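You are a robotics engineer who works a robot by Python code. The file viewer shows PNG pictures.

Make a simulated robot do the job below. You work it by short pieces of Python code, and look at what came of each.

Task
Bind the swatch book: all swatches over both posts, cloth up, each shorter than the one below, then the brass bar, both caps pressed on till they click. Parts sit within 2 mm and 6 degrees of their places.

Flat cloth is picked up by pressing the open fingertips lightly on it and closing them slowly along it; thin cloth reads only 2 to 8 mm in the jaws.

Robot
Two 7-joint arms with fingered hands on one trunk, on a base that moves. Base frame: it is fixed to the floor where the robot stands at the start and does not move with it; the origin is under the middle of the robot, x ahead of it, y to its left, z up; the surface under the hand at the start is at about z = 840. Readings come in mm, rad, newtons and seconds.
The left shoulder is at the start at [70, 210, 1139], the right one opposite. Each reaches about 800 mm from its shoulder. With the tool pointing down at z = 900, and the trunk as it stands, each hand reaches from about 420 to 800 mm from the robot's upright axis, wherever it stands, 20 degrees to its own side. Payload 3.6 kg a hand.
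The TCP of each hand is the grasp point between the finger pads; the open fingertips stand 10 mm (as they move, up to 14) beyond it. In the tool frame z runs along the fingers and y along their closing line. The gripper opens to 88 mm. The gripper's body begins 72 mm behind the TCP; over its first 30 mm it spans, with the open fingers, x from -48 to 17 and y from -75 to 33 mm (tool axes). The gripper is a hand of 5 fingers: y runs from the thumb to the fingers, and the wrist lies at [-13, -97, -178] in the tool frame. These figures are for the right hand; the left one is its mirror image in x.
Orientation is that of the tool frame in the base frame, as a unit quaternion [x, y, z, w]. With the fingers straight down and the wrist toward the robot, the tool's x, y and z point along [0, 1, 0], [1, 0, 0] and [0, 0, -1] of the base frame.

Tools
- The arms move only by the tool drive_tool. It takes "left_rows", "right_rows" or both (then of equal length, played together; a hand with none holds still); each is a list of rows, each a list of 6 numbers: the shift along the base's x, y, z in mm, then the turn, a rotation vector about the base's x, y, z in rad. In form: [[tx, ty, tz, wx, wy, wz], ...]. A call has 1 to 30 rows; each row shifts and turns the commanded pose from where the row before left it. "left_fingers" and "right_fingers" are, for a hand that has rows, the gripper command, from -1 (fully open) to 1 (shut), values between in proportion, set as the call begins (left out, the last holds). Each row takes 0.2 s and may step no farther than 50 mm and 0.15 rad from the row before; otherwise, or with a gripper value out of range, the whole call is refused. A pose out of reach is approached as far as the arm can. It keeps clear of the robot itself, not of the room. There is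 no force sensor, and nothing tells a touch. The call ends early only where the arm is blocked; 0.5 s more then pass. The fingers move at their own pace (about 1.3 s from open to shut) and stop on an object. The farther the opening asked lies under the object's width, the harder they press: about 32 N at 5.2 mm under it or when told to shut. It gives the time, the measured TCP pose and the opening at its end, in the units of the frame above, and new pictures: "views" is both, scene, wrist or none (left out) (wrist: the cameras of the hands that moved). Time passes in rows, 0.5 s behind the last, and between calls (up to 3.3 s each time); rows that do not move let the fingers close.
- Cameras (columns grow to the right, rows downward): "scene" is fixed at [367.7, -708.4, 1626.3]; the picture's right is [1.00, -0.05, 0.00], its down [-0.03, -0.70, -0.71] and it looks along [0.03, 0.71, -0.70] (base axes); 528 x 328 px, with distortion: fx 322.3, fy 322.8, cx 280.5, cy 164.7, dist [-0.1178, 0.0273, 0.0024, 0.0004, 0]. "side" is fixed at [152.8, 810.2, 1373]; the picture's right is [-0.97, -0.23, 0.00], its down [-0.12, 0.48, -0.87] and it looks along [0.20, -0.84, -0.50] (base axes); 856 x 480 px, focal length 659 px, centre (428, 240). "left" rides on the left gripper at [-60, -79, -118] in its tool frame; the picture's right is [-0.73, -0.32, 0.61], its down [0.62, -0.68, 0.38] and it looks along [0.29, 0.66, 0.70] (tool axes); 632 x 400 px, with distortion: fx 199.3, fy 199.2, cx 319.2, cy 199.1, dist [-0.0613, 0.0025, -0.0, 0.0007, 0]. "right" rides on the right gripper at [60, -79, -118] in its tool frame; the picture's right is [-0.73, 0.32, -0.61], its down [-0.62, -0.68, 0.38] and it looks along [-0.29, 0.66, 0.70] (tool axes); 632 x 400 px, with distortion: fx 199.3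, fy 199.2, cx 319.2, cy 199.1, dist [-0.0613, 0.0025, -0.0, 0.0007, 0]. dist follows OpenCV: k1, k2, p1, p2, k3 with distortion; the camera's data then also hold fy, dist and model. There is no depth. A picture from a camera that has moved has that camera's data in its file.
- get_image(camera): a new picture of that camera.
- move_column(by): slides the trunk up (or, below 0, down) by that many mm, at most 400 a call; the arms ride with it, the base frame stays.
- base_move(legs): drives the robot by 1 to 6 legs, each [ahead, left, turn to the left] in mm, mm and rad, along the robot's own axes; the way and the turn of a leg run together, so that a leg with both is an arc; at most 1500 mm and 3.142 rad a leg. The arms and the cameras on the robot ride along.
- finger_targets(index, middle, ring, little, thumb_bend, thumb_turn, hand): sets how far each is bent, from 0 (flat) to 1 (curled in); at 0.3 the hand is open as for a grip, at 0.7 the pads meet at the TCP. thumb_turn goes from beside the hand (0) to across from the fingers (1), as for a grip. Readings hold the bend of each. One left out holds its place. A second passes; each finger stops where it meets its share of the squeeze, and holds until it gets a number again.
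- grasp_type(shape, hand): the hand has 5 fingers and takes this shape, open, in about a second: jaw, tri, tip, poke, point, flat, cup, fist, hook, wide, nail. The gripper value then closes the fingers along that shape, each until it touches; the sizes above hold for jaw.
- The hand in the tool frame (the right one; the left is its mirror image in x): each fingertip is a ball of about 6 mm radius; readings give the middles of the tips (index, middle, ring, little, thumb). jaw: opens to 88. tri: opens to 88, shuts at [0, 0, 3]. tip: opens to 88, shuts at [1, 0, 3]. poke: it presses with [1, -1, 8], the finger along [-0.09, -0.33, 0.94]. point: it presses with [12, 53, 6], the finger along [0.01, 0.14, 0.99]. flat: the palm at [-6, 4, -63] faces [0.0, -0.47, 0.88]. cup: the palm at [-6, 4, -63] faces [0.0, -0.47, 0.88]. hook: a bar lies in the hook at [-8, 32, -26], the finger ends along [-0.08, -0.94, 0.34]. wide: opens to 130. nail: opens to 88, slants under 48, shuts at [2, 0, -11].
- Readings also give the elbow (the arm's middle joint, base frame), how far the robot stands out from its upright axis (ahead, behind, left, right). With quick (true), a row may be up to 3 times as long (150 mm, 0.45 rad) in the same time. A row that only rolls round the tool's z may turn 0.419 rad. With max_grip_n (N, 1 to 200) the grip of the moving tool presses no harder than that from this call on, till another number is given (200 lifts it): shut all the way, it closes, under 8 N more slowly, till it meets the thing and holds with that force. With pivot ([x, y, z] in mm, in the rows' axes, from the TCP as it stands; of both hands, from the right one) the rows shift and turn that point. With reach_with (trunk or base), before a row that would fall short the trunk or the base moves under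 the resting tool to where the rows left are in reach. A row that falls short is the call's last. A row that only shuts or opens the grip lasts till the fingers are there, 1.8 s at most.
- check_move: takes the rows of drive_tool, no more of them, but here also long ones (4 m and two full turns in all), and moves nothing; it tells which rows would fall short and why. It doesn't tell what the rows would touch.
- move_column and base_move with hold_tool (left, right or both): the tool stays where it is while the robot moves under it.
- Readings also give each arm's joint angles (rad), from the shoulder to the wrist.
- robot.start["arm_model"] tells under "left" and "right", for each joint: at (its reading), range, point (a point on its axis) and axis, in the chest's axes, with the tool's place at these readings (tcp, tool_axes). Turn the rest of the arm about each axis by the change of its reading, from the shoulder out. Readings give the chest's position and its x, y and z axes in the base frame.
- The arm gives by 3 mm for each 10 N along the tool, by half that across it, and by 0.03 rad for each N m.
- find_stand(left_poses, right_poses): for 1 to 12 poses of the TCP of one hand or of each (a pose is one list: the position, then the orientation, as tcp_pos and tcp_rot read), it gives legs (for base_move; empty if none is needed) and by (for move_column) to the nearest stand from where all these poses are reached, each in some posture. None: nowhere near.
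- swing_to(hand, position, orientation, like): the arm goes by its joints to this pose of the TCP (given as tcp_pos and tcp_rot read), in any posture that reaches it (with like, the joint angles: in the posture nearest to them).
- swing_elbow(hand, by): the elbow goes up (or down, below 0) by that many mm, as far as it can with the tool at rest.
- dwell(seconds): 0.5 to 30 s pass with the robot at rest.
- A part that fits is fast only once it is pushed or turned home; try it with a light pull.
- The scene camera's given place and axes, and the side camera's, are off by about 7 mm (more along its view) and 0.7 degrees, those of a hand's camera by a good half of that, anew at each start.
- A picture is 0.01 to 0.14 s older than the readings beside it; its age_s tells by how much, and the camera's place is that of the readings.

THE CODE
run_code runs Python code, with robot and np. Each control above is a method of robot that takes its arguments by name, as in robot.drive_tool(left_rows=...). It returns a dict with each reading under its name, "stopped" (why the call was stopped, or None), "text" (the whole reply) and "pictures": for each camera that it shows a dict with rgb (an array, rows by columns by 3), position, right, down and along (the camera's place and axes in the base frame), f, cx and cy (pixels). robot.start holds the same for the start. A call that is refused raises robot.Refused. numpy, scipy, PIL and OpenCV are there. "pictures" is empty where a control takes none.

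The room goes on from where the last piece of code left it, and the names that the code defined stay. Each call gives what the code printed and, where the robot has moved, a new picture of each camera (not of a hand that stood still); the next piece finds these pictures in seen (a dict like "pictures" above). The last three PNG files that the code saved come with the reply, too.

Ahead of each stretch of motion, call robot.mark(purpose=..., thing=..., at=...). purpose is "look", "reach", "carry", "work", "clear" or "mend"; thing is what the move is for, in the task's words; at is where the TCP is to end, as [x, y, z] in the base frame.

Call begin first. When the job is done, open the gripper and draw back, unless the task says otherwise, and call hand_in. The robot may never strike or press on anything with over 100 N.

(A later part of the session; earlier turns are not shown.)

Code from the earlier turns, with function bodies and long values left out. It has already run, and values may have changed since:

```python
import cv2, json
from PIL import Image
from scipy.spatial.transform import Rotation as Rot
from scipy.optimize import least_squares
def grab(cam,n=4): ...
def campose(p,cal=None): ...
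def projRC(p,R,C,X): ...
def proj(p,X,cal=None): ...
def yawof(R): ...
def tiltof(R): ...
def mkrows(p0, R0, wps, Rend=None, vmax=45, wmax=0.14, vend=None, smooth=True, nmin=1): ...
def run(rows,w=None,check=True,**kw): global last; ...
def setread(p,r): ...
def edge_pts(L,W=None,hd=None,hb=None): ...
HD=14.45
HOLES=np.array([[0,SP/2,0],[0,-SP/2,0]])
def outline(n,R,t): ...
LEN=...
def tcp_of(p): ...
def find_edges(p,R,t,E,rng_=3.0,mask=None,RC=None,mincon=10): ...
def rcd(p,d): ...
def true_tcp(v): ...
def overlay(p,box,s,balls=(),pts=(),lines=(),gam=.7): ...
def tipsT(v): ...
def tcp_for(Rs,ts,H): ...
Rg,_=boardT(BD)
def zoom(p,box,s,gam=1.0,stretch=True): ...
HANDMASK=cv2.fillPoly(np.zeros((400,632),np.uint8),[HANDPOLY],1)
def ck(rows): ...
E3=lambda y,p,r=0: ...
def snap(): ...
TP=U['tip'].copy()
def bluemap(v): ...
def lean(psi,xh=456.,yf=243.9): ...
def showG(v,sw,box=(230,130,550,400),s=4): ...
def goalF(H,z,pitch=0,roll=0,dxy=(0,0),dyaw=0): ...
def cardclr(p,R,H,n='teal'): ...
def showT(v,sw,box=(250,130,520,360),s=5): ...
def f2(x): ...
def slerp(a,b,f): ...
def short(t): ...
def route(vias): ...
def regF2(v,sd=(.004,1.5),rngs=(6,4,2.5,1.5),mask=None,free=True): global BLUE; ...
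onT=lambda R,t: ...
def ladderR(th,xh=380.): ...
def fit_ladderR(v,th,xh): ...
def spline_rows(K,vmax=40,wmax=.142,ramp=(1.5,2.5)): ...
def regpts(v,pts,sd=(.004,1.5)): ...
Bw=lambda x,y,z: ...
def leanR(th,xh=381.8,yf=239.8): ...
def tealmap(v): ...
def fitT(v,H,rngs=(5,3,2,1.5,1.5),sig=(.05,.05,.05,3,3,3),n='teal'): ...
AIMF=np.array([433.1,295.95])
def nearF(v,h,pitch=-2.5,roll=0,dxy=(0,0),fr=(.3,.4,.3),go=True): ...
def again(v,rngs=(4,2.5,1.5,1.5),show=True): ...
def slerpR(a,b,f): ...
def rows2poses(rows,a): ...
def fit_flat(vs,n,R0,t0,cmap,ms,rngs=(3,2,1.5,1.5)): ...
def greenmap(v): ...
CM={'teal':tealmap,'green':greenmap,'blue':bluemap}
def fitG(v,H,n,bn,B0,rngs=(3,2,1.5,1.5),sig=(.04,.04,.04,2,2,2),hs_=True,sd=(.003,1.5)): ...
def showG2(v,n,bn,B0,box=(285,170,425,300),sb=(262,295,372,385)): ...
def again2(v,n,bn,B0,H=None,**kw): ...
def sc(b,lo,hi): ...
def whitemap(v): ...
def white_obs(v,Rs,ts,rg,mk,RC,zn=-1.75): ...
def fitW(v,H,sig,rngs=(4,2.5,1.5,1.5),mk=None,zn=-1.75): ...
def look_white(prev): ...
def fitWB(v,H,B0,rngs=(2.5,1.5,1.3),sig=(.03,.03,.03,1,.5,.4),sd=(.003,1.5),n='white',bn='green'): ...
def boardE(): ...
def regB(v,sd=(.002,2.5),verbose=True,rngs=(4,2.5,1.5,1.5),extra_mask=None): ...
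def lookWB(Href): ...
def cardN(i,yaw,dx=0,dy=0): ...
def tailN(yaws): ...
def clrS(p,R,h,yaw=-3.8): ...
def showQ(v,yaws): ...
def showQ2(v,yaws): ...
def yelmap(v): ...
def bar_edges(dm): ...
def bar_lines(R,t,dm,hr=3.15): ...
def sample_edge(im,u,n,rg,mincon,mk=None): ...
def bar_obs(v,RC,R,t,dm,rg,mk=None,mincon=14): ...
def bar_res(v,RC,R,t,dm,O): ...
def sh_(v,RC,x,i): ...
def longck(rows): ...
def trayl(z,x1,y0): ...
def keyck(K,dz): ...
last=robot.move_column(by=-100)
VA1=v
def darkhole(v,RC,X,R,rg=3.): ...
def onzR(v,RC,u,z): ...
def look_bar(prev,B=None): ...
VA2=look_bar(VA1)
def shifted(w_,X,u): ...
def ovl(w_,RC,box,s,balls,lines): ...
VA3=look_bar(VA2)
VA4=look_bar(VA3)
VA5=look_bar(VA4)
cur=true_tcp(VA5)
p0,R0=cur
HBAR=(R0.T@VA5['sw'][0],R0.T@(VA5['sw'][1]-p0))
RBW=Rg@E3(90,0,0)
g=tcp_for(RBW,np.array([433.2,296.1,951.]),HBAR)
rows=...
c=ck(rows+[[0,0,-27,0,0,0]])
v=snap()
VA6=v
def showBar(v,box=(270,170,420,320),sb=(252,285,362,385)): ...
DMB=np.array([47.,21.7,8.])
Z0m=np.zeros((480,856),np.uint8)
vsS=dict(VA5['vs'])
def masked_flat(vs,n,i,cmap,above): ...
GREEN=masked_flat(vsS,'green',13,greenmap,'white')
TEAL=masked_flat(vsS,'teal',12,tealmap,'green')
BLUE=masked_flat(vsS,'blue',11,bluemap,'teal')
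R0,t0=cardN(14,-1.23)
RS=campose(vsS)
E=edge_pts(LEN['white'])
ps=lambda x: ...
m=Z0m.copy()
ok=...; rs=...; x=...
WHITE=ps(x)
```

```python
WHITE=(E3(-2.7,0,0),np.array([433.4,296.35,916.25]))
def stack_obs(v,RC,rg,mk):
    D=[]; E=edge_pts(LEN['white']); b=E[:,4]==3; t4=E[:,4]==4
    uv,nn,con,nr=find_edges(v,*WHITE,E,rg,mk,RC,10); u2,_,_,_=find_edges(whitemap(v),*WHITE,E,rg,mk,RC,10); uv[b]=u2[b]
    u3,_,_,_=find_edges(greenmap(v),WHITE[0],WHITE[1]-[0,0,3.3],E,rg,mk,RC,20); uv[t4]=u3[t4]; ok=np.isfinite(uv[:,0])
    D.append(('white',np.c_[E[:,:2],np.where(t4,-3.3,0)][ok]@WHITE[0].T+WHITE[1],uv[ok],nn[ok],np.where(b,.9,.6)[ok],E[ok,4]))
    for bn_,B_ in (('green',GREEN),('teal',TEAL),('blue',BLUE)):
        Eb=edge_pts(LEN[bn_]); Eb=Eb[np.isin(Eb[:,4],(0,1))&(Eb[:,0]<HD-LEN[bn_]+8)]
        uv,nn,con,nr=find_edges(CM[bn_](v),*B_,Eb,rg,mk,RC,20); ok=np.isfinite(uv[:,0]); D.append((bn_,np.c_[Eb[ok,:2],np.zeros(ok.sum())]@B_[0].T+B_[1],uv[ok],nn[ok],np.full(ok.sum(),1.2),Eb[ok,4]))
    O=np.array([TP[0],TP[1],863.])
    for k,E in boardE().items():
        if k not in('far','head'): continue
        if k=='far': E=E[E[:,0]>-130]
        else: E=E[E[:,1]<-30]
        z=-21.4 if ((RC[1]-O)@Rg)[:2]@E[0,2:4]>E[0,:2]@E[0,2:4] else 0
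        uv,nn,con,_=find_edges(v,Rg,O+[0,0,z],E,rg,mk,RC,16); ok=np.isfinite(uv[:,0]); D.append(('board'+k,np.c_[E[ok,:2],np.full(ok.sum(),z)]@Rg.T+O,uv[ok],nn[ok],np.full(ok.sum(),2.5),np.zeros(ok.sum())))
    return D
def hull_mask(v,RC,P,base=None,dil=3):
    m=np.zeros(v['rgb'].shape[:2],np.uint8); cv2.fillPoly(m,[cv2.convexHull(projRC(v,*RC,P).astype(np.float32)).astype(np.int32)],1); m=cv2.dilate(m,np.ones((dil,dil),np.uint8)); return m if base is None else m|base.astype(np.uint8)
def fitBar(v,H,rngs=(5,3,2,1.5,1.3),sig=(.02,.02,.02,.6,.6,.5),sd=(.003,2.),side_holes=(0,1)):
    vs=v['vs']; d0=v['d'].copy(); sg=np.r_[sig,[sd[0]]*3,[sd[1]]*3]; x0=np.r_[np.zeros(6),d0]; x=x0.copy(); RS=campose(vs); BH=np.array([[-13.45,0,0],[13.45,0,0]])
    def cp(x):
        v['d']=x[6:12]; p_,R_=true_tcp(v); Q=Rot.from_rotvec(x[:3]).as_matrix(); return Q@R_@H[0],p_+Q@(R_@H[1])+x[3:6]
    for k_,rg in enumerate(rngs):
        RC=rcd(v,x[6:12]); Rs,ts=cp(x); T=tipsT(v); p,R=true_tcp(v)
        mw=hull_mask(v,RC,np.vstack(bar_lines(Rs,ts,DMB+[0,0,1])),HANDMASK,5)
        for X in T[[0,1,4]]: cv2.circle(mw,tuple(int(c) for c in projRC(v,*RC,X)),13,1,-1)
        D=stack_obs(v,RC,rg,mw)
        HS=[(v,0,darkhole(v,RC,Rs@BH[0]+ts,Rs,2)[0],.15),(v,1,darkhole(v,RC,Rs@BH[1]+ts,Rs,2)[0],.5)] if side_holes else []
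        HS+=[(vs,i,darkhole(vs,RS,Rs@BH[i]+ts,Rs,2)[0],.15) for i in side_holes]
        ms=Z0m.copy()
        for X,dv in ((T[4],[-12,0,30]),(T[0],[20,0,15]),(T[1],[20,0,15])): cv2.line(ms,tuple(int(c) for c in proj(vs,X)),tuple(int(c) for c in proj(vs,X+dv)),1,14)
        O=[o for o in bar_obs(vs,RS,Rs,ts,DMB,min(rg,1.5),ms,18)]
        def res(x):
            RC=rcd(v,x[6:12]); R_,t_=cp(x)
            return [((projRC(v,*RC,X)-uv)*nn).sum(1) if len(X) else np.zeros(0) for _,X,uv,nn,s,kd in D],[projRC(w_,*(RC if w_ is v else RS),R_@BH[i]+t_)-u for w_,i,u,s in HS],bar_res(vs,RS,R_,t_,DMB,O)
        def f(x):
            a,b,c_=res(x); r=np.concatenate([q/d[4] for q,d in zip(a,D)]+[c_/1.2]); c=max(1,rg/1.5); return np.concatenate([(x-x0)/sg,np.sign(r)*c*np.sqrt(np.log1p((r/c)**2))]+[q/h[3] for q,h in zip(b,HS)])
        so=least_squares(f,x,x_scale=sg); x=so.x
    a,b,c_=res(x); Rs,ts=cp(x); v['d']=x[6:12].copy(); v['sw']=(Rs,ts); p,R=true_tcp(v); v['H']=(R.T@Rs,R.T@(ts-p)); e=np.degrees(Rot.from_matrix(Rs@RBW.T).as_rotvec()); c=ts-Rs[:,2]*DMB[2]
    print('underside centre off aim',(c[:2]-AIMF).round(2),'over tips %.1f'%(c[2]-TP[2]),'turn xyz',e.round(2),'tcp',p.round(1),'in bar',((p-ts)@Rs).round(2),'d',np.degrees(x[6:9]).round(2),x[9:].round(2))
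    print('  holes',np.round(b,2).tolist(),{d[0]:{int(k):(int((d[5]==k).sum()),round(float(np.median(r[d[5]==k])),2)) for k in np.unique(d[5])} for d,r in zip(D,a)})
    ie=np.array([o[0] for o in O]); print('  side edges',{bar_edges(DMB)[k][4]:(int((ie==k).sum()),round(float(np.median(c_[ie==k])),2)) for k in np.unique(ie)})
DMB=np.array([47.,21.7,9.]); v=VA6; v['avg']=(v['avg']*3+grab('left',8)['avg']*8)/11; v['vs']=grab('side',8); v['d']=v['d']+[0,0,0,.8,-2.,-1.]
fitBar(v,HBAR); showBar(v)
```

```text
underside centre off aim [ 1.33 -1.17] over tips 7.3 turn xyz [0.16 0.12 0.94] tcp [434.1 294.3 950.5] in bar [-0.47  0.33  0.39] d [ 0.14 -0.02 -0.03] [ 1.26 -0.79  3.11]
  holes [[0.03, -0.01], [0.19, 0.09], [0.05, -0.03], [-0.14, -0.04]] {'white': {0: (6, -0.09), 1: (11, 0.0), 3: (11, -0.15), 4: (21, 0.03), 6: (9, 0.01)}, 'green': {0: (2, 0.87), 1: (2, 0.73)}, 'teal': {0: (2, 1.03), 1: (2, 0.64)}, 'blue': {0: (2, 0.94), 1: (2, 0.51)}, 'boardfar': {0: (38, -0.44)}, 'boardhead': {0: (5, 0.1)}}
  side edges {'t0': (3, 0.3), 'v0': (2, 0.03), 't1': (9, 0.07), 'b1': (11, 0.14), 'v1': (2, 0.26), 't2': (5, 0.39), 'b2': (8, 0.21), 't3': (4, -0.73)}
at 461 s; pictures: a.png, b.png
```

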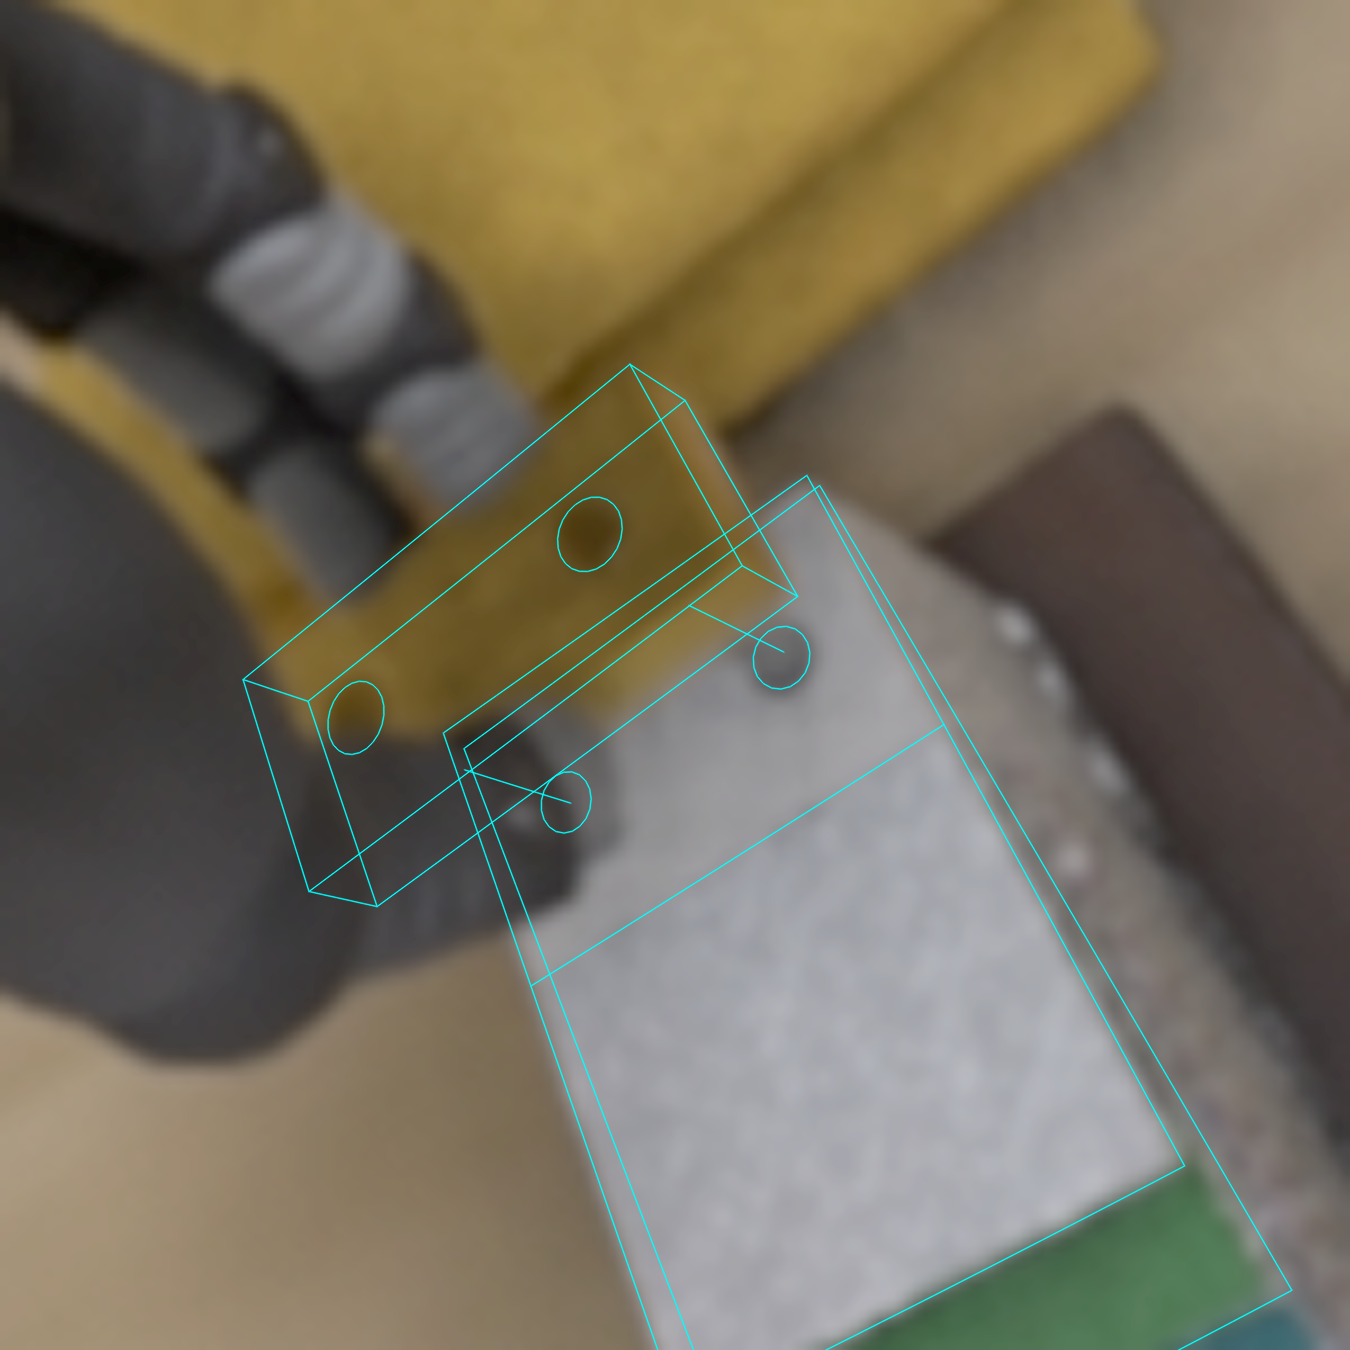

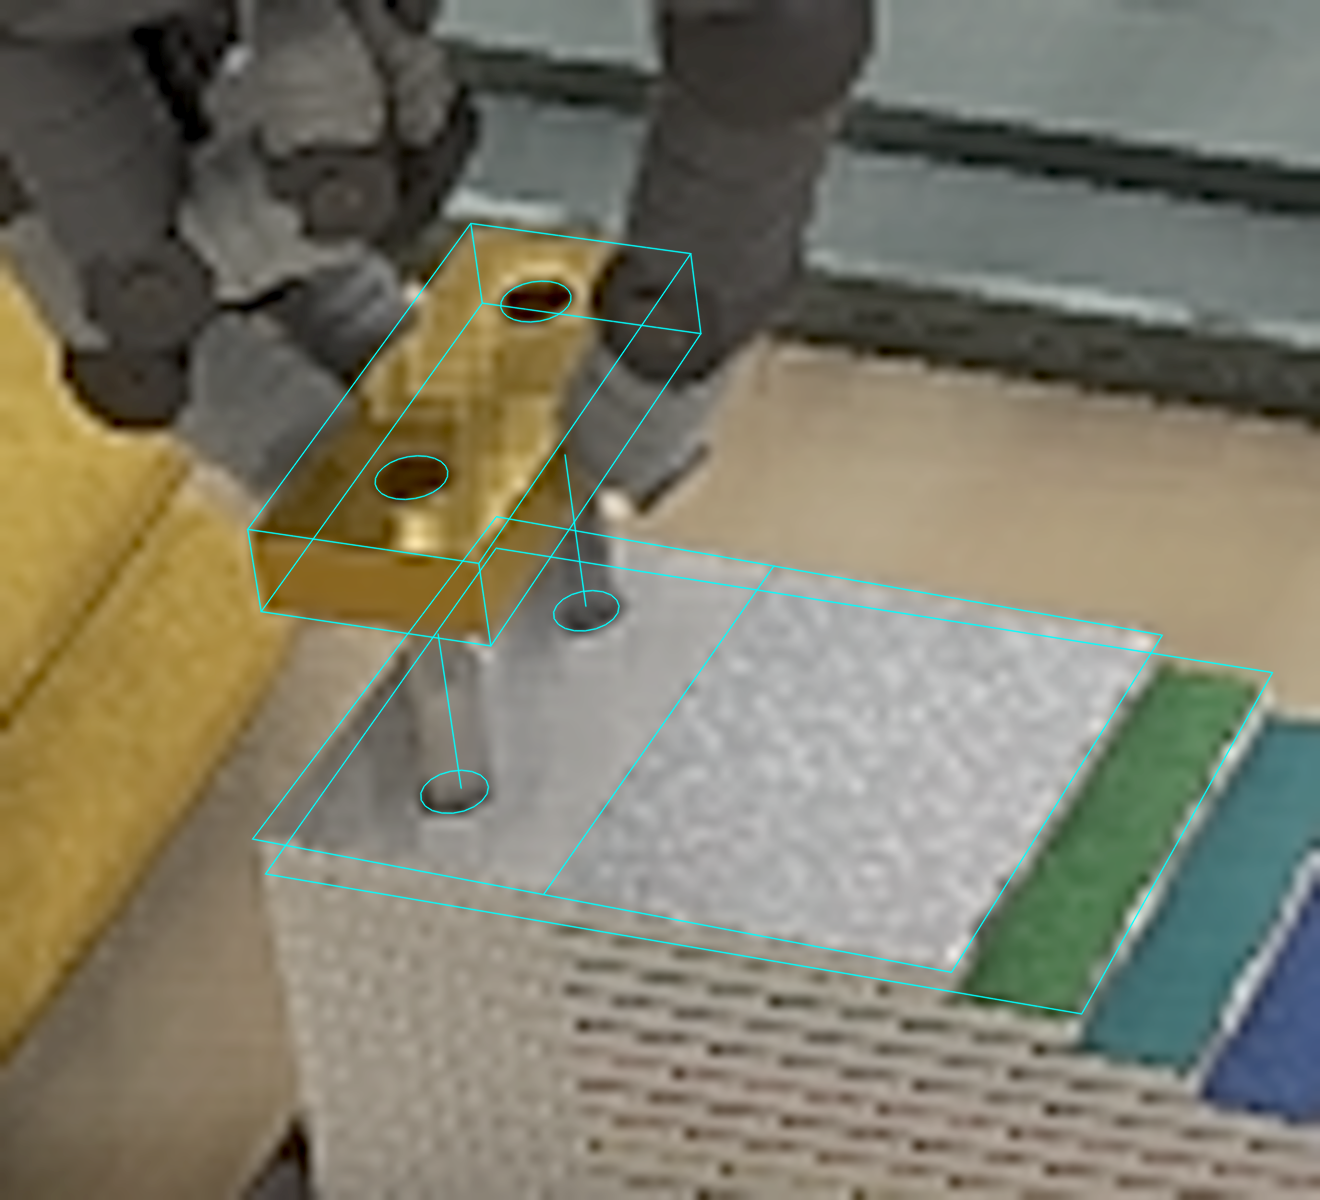

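```python
d=np.array([-1.3,1.25,-5.6]); w=np.radians([0,0,-.9])
run([[float(x) for x in np.r_[d*[l,l,f],w*l]] for l,f in ((.6,.4),(.4,.35),(0,.25))])
def againBar(v,**kw):
    u=setread(grab('left',8),last); u['vs']=grab('side',6); u['d']=np.r_[v['d'][:3],v['d'][3:]+tcp_of(v)[0]-np.array(v['r']['left_tcp_pos'])+np.array(last['left_tcp_pos'])-tcp_of(u)[0]]
    fitBar(u,v['H'],**kw); print(last['left_fingertips']); showBar(u); return u
VA7=againBar(VA6)
```

```text
t 461.5 None [431.1 296.  944.2] yaw -1.78 tilt [0. 0.] w 20.4 q [ 1.53  2.28 -1.64  1.99  1.57 -0.82 -0.02] el [  43.  286. 1153.] chest 1148.8
underside centre off aim [ 0.1  -0.06] over tips 2.2 turn xyz [ 0.07  0.42 -0.19] tcp [432.7 295.3 945.6] in bar [-0.61  0.53  0.61] d [ 0.26  0.01 -0.05] [ 1.6  -1.4   2.72]
  holes [[-0.04, -0.03], [0.16, 0.18], [0.05, 0.04], [-0.01, -0.08]] {'white': {0: (5, -0.08), 1: (11, 0.03), 3: (12, -0.22), 4: (21, 0.04), 6: (6, 0.02)}, 'green': {0: (2, 0.8), 1: (2, 0.7)}, 'teal': {0: (2, 1.02), 1: (2, 0.53)}, 'blue': {0: (2, 0.94), 1: (2, 0.59)}, 'boardfar': {0: (38, -0.53)}, 'boardhead': {0: (5, 0.17)}}
  side edges {'t0': (2, -0.05), 'v0': (2, 0.21), 't1': (7, -0.02), 'b1': (10, 0.24), 'v1': (2, 0.03), 't2': (5, 0.18), 'b2': (8, 0.12), 't3': (5, 0.01)}
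[[-7.9, 15.6, 3.0], [8.4, 15.4, 2.6], [20.8, -5.4, -54.5], [31.1, -4.6, -59.0], [0.4, -13.2, 1.6]]
at 461 s; pictures: scene, left, side, a.png, b.png
```

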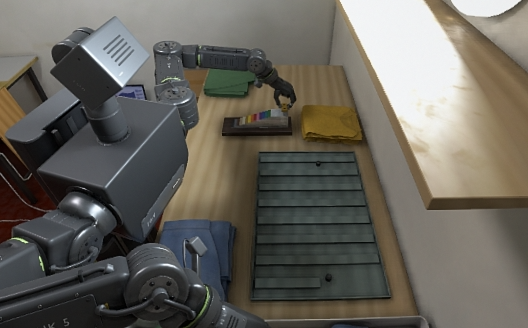

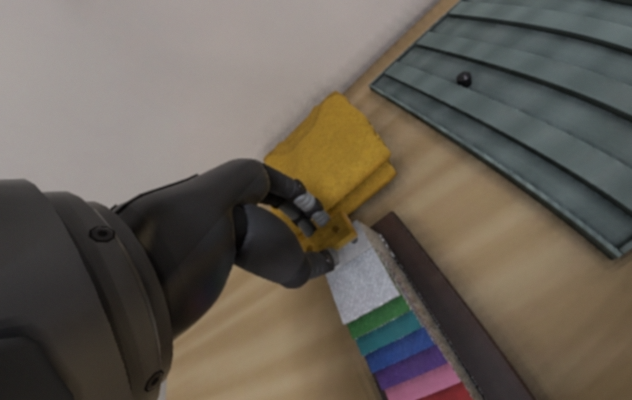

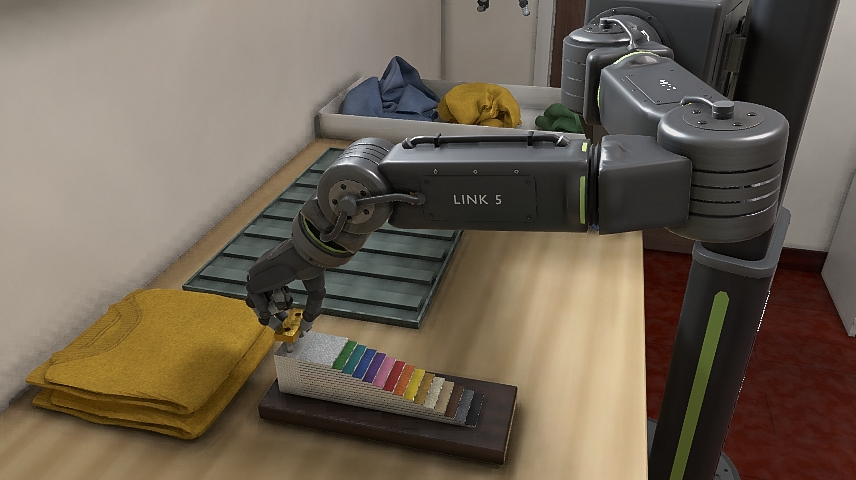

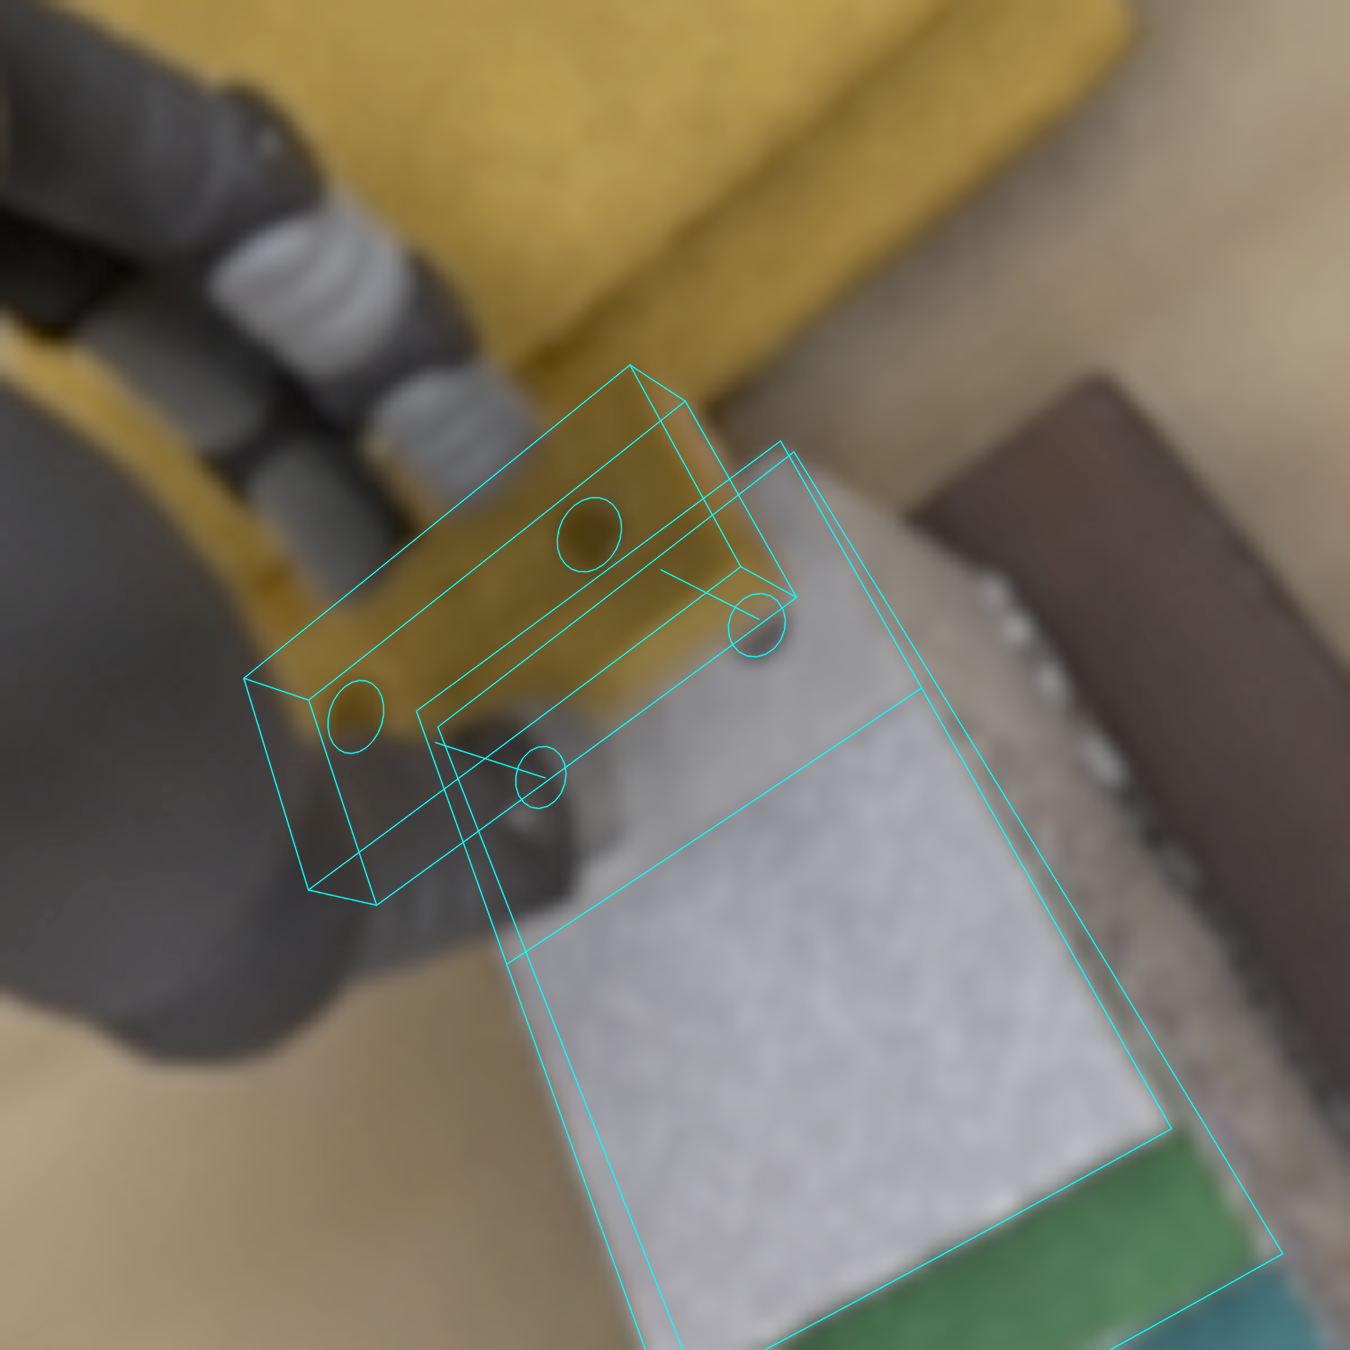

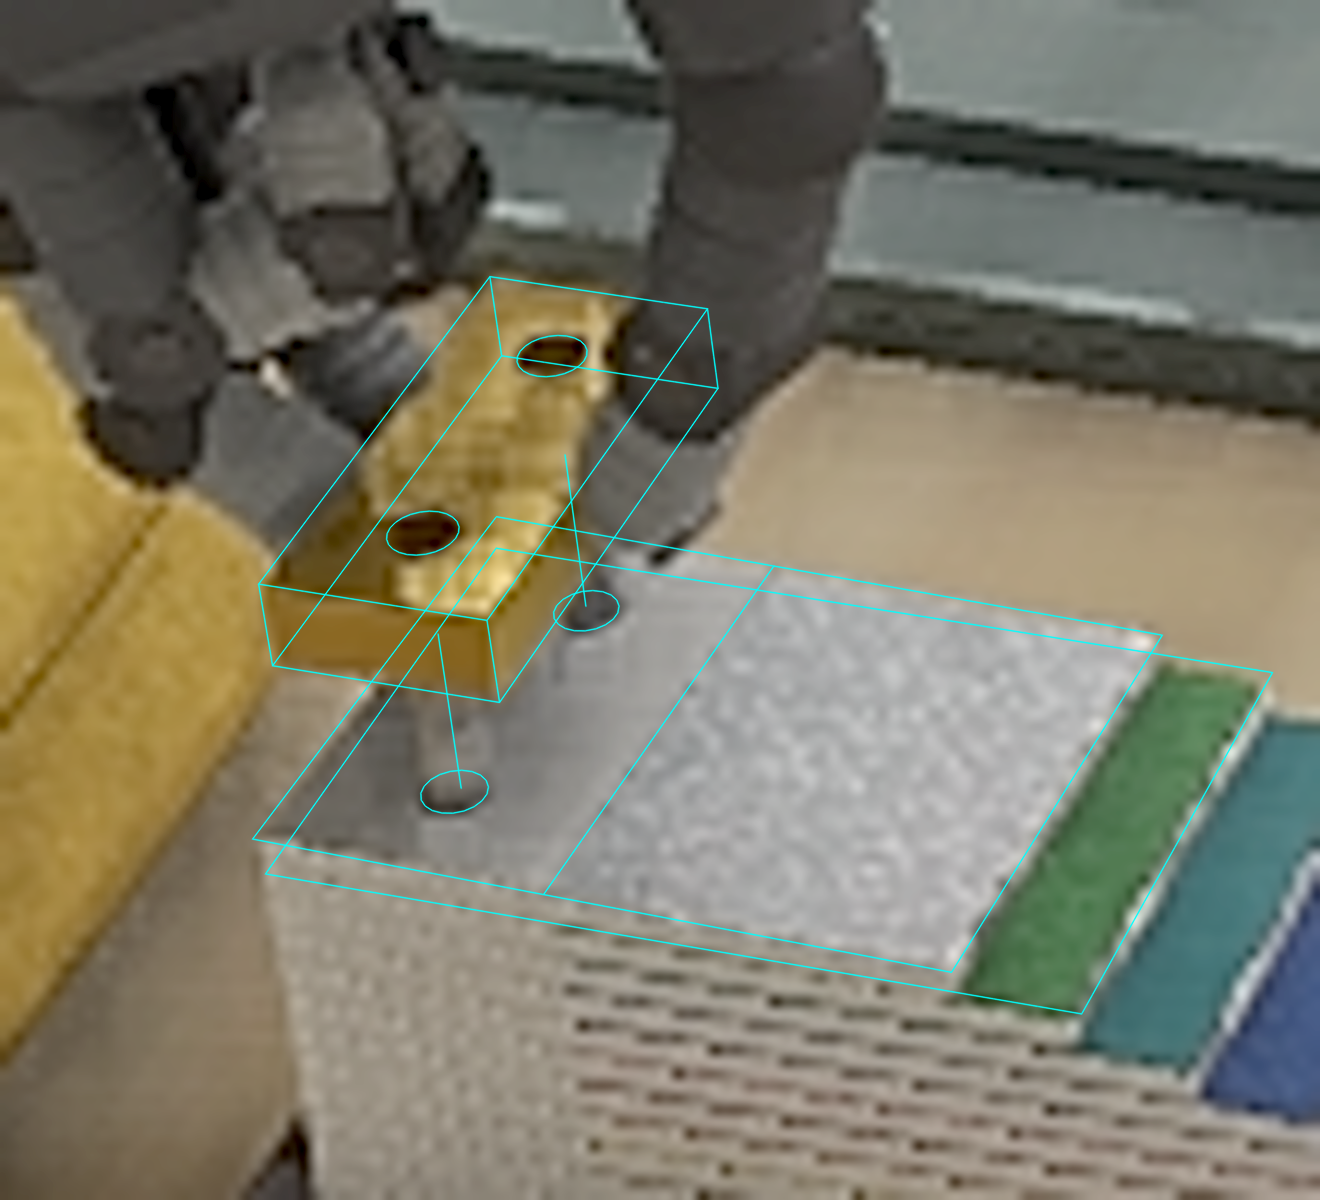

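```python
robot.mark(purpose='carry',thing='brass bar',at=[433,296,926])
run([[0,0,-2,0,0,0],[0,0,-2,0,0,0],[0,0,-2,0,0,0]])
VA8=againBar(VA7,side_holes=())
```

```text
t 462.4 None [432.  297.3 937.8] yaw -1.94 tilt [-0.08 -0.08] w 20.4 q [ 1.53  2.28 -1.66  1.98  1.56 -0.8  -0.02] el [  46.  289. 1154.] chest 1148.8
underside centre off aim [0.16 0.6 ] over tips -4.0 turn xyz [ 0.11  0.62 -0.15] tcp [432.8 296.  939.4] in bar [-0.54  0.6   0.53] d [ 0.38  0.   -0.04] [ 1.71 -1.19  2.77]
  holes [] {'white': {0: (5, -0.19), 1: (11, -0.05), 3: (12, -0.09), 4: (21, 0.0), 6: (6, -0.13)}, 'green': {0: (2, 0.64), 1: (2, 0.56)}, 'teal': {0: (2, 0.75), 1: (2, 0.49)}, 'blue': {0: (2, 1.05), 1: (2, 0.49)}, 'boardfar': {0: (38, -0.47)}, 'boardhead': {0: (5, 0.38)}}
  side edges {'t0': (2, -0.02), 'v0': (2, 0.52), 't1': (7, 0.11), 'b1': (10, 0.05), 'v1': (2, -0.0), 't2': (5, 0.18), 'b2': (8, 0.05), 't3': (5, -0.03)}
[[-7.9, 15.6, 3.0], [8.4, 15.4, 2.6], [20.8, -5.4, -54.5], [31.1, -4.6, -59.0], [0.4, -13.2, 1.6]]
at 462 s; pictures: scene, left, side, a.png, b.png
```

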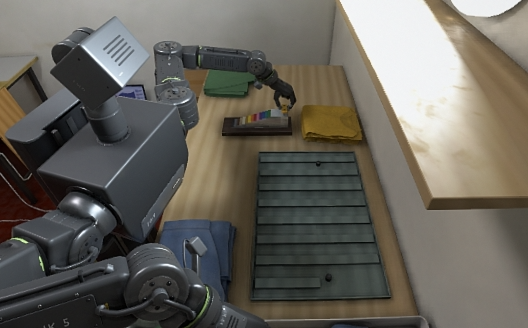

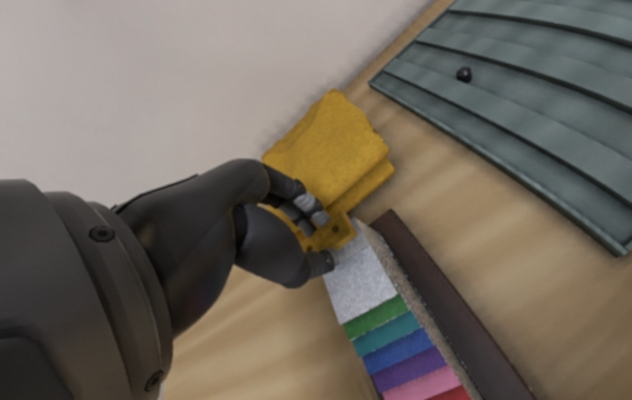

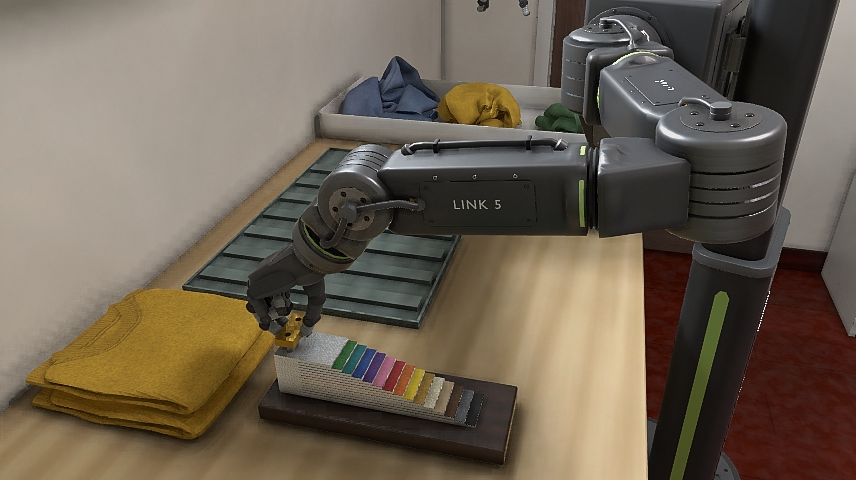

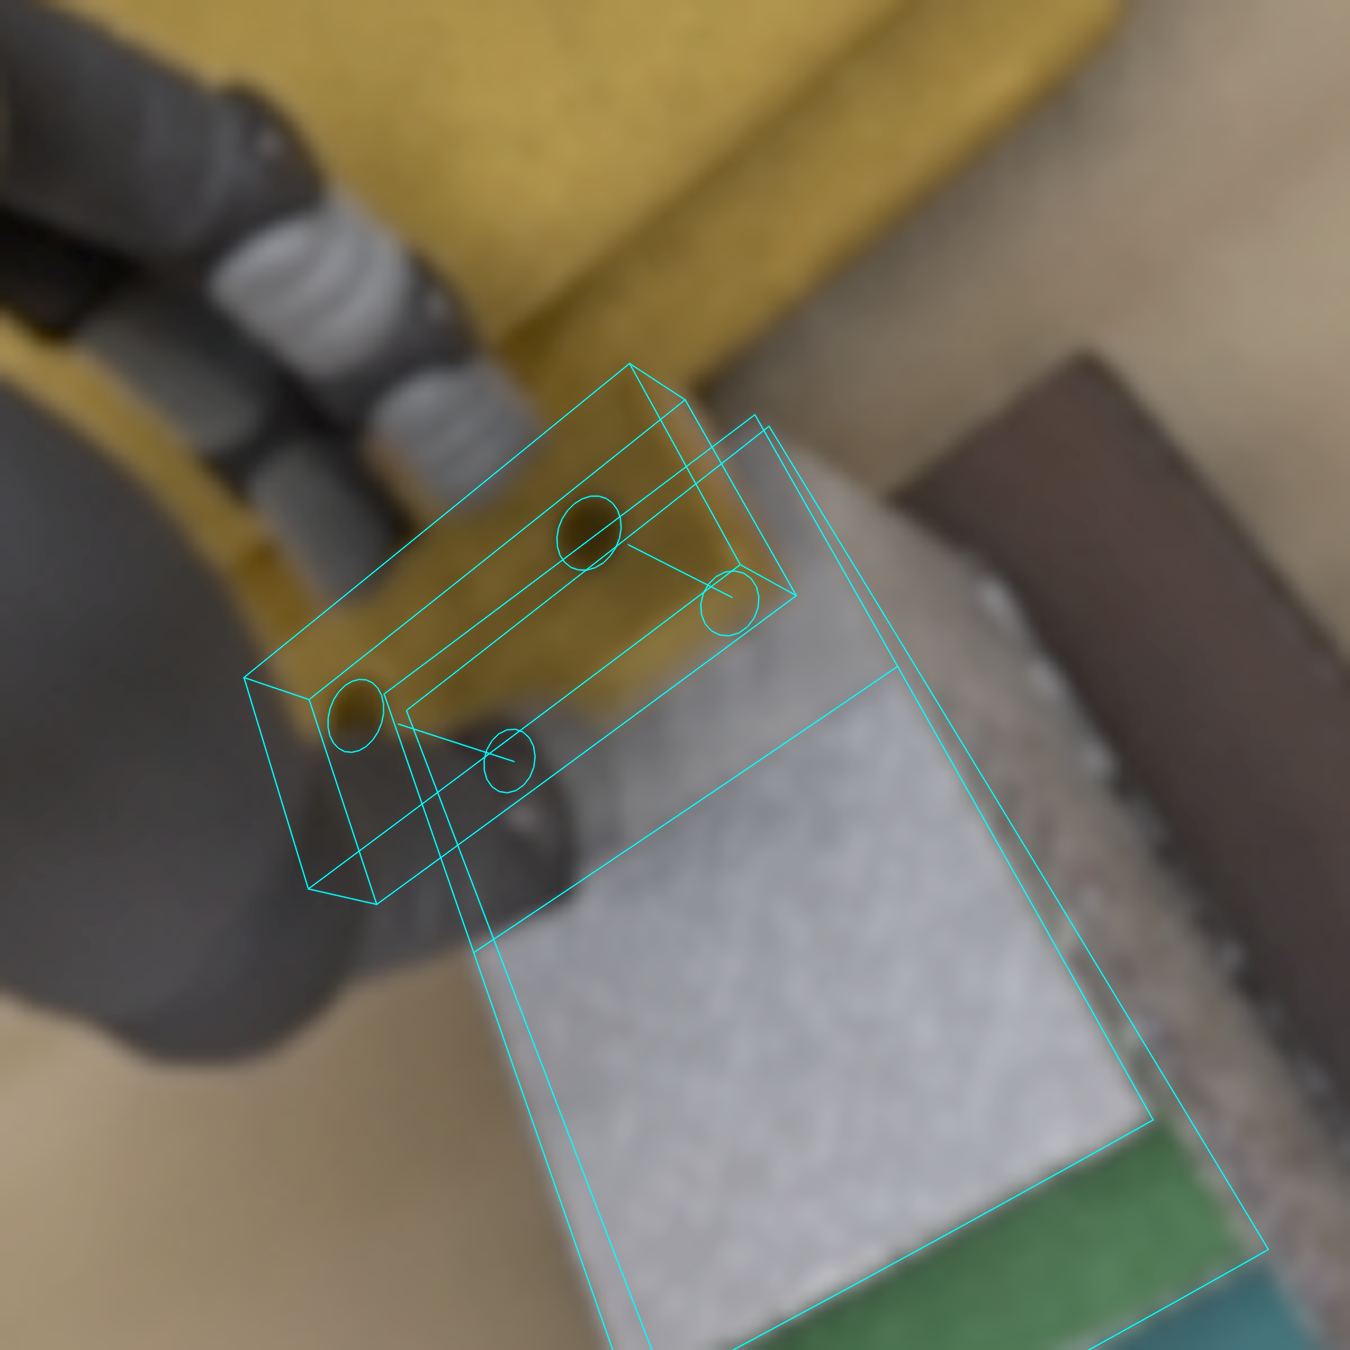

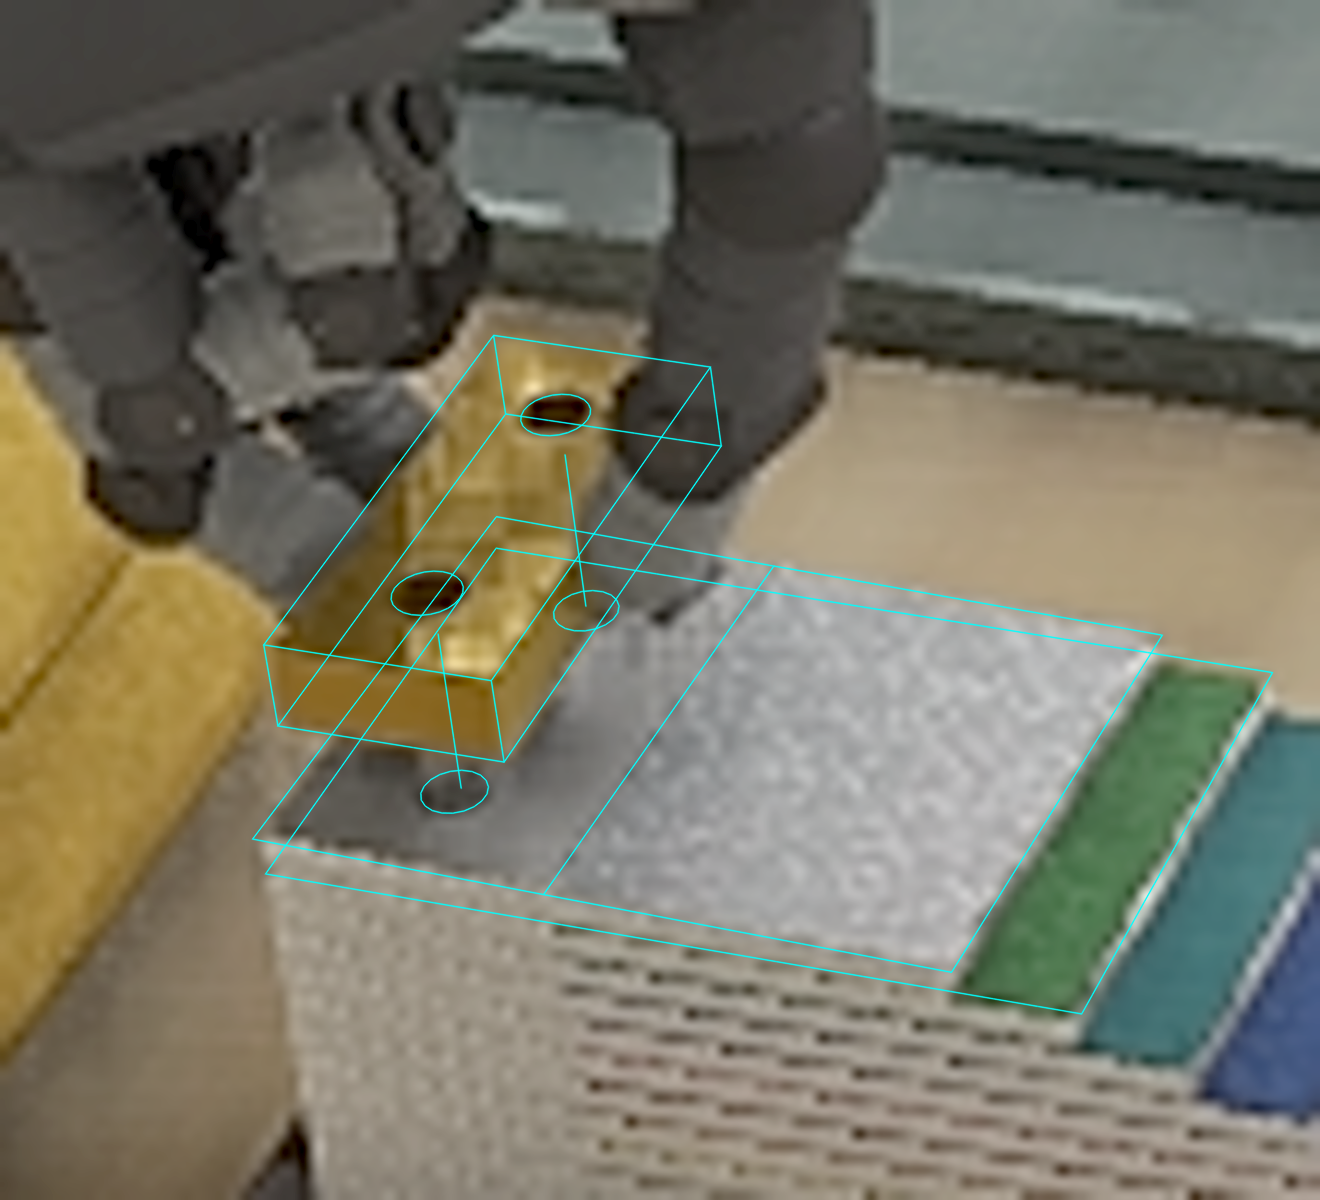

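```python
run([[-0.1,-0.4,-2.5,0,0,0],[0,-0.1,-3.5,0,0,0],[0,0,-3.5,0,0,0],[0,0,-2.0,0,0,0],[0,0,-1.0,0,0,0]])
VA9=againBar(VA8,side_holes=())
```

```text
t 463.7 None [432.8 296.4 926.6] yaw -1.94 tilt [-0.08 -0.08] w 20.4 q [ 1.55  2.27 -1.71  1.98  1.53 -0.78 -0.02] el [  45.  286. 1145.] chest 1148.4
underside centre off aim [0.92 0.57] over tips -16.1 turn xyz [ 0.36  0.88 -0.48] tcp [433.3 295.9 927.2] in bar [-0.59  0.84  0.46] d [ 0.4  -0.01  0.03] [ 1.31 -0.59  2.25]
  holes [] {'white': {0: (4, -0.4), 1: (11, -0.08), 3: (1, -0.11), 4: (21, -0.0)}, 'green': {0: (2, 0.64), 1: (2, 0.74)}, 'teal': {0: (2, 0.64), 1: (2, 0.91)}, 'blue': {0: (2, 0.84), 1: (2, 0.95)}, 'boardfar': {0: (38, -0.23)}, 'boardhead': {0: (5, 0.57)}}
  side edges {'t0': (2, 0.86), 'v0': (2, 0.72), 't1': (10, -0.35), 'b1': (10, -1.02), 'v1': (2, -0.04), 't2': (6, 0.02), 'b2': (9, 0.43), 't3': (5, -0.23)}
[[-7.4, 14.8, 3.1], [6.5, 14.7, 2.0], [21.9, -4.0, -55.9], [31.1, -4.6, -59.0], [0.4, -13.2, 1.6]]
at 464 s; pictures: scene, left, side, a.png, b.png
```

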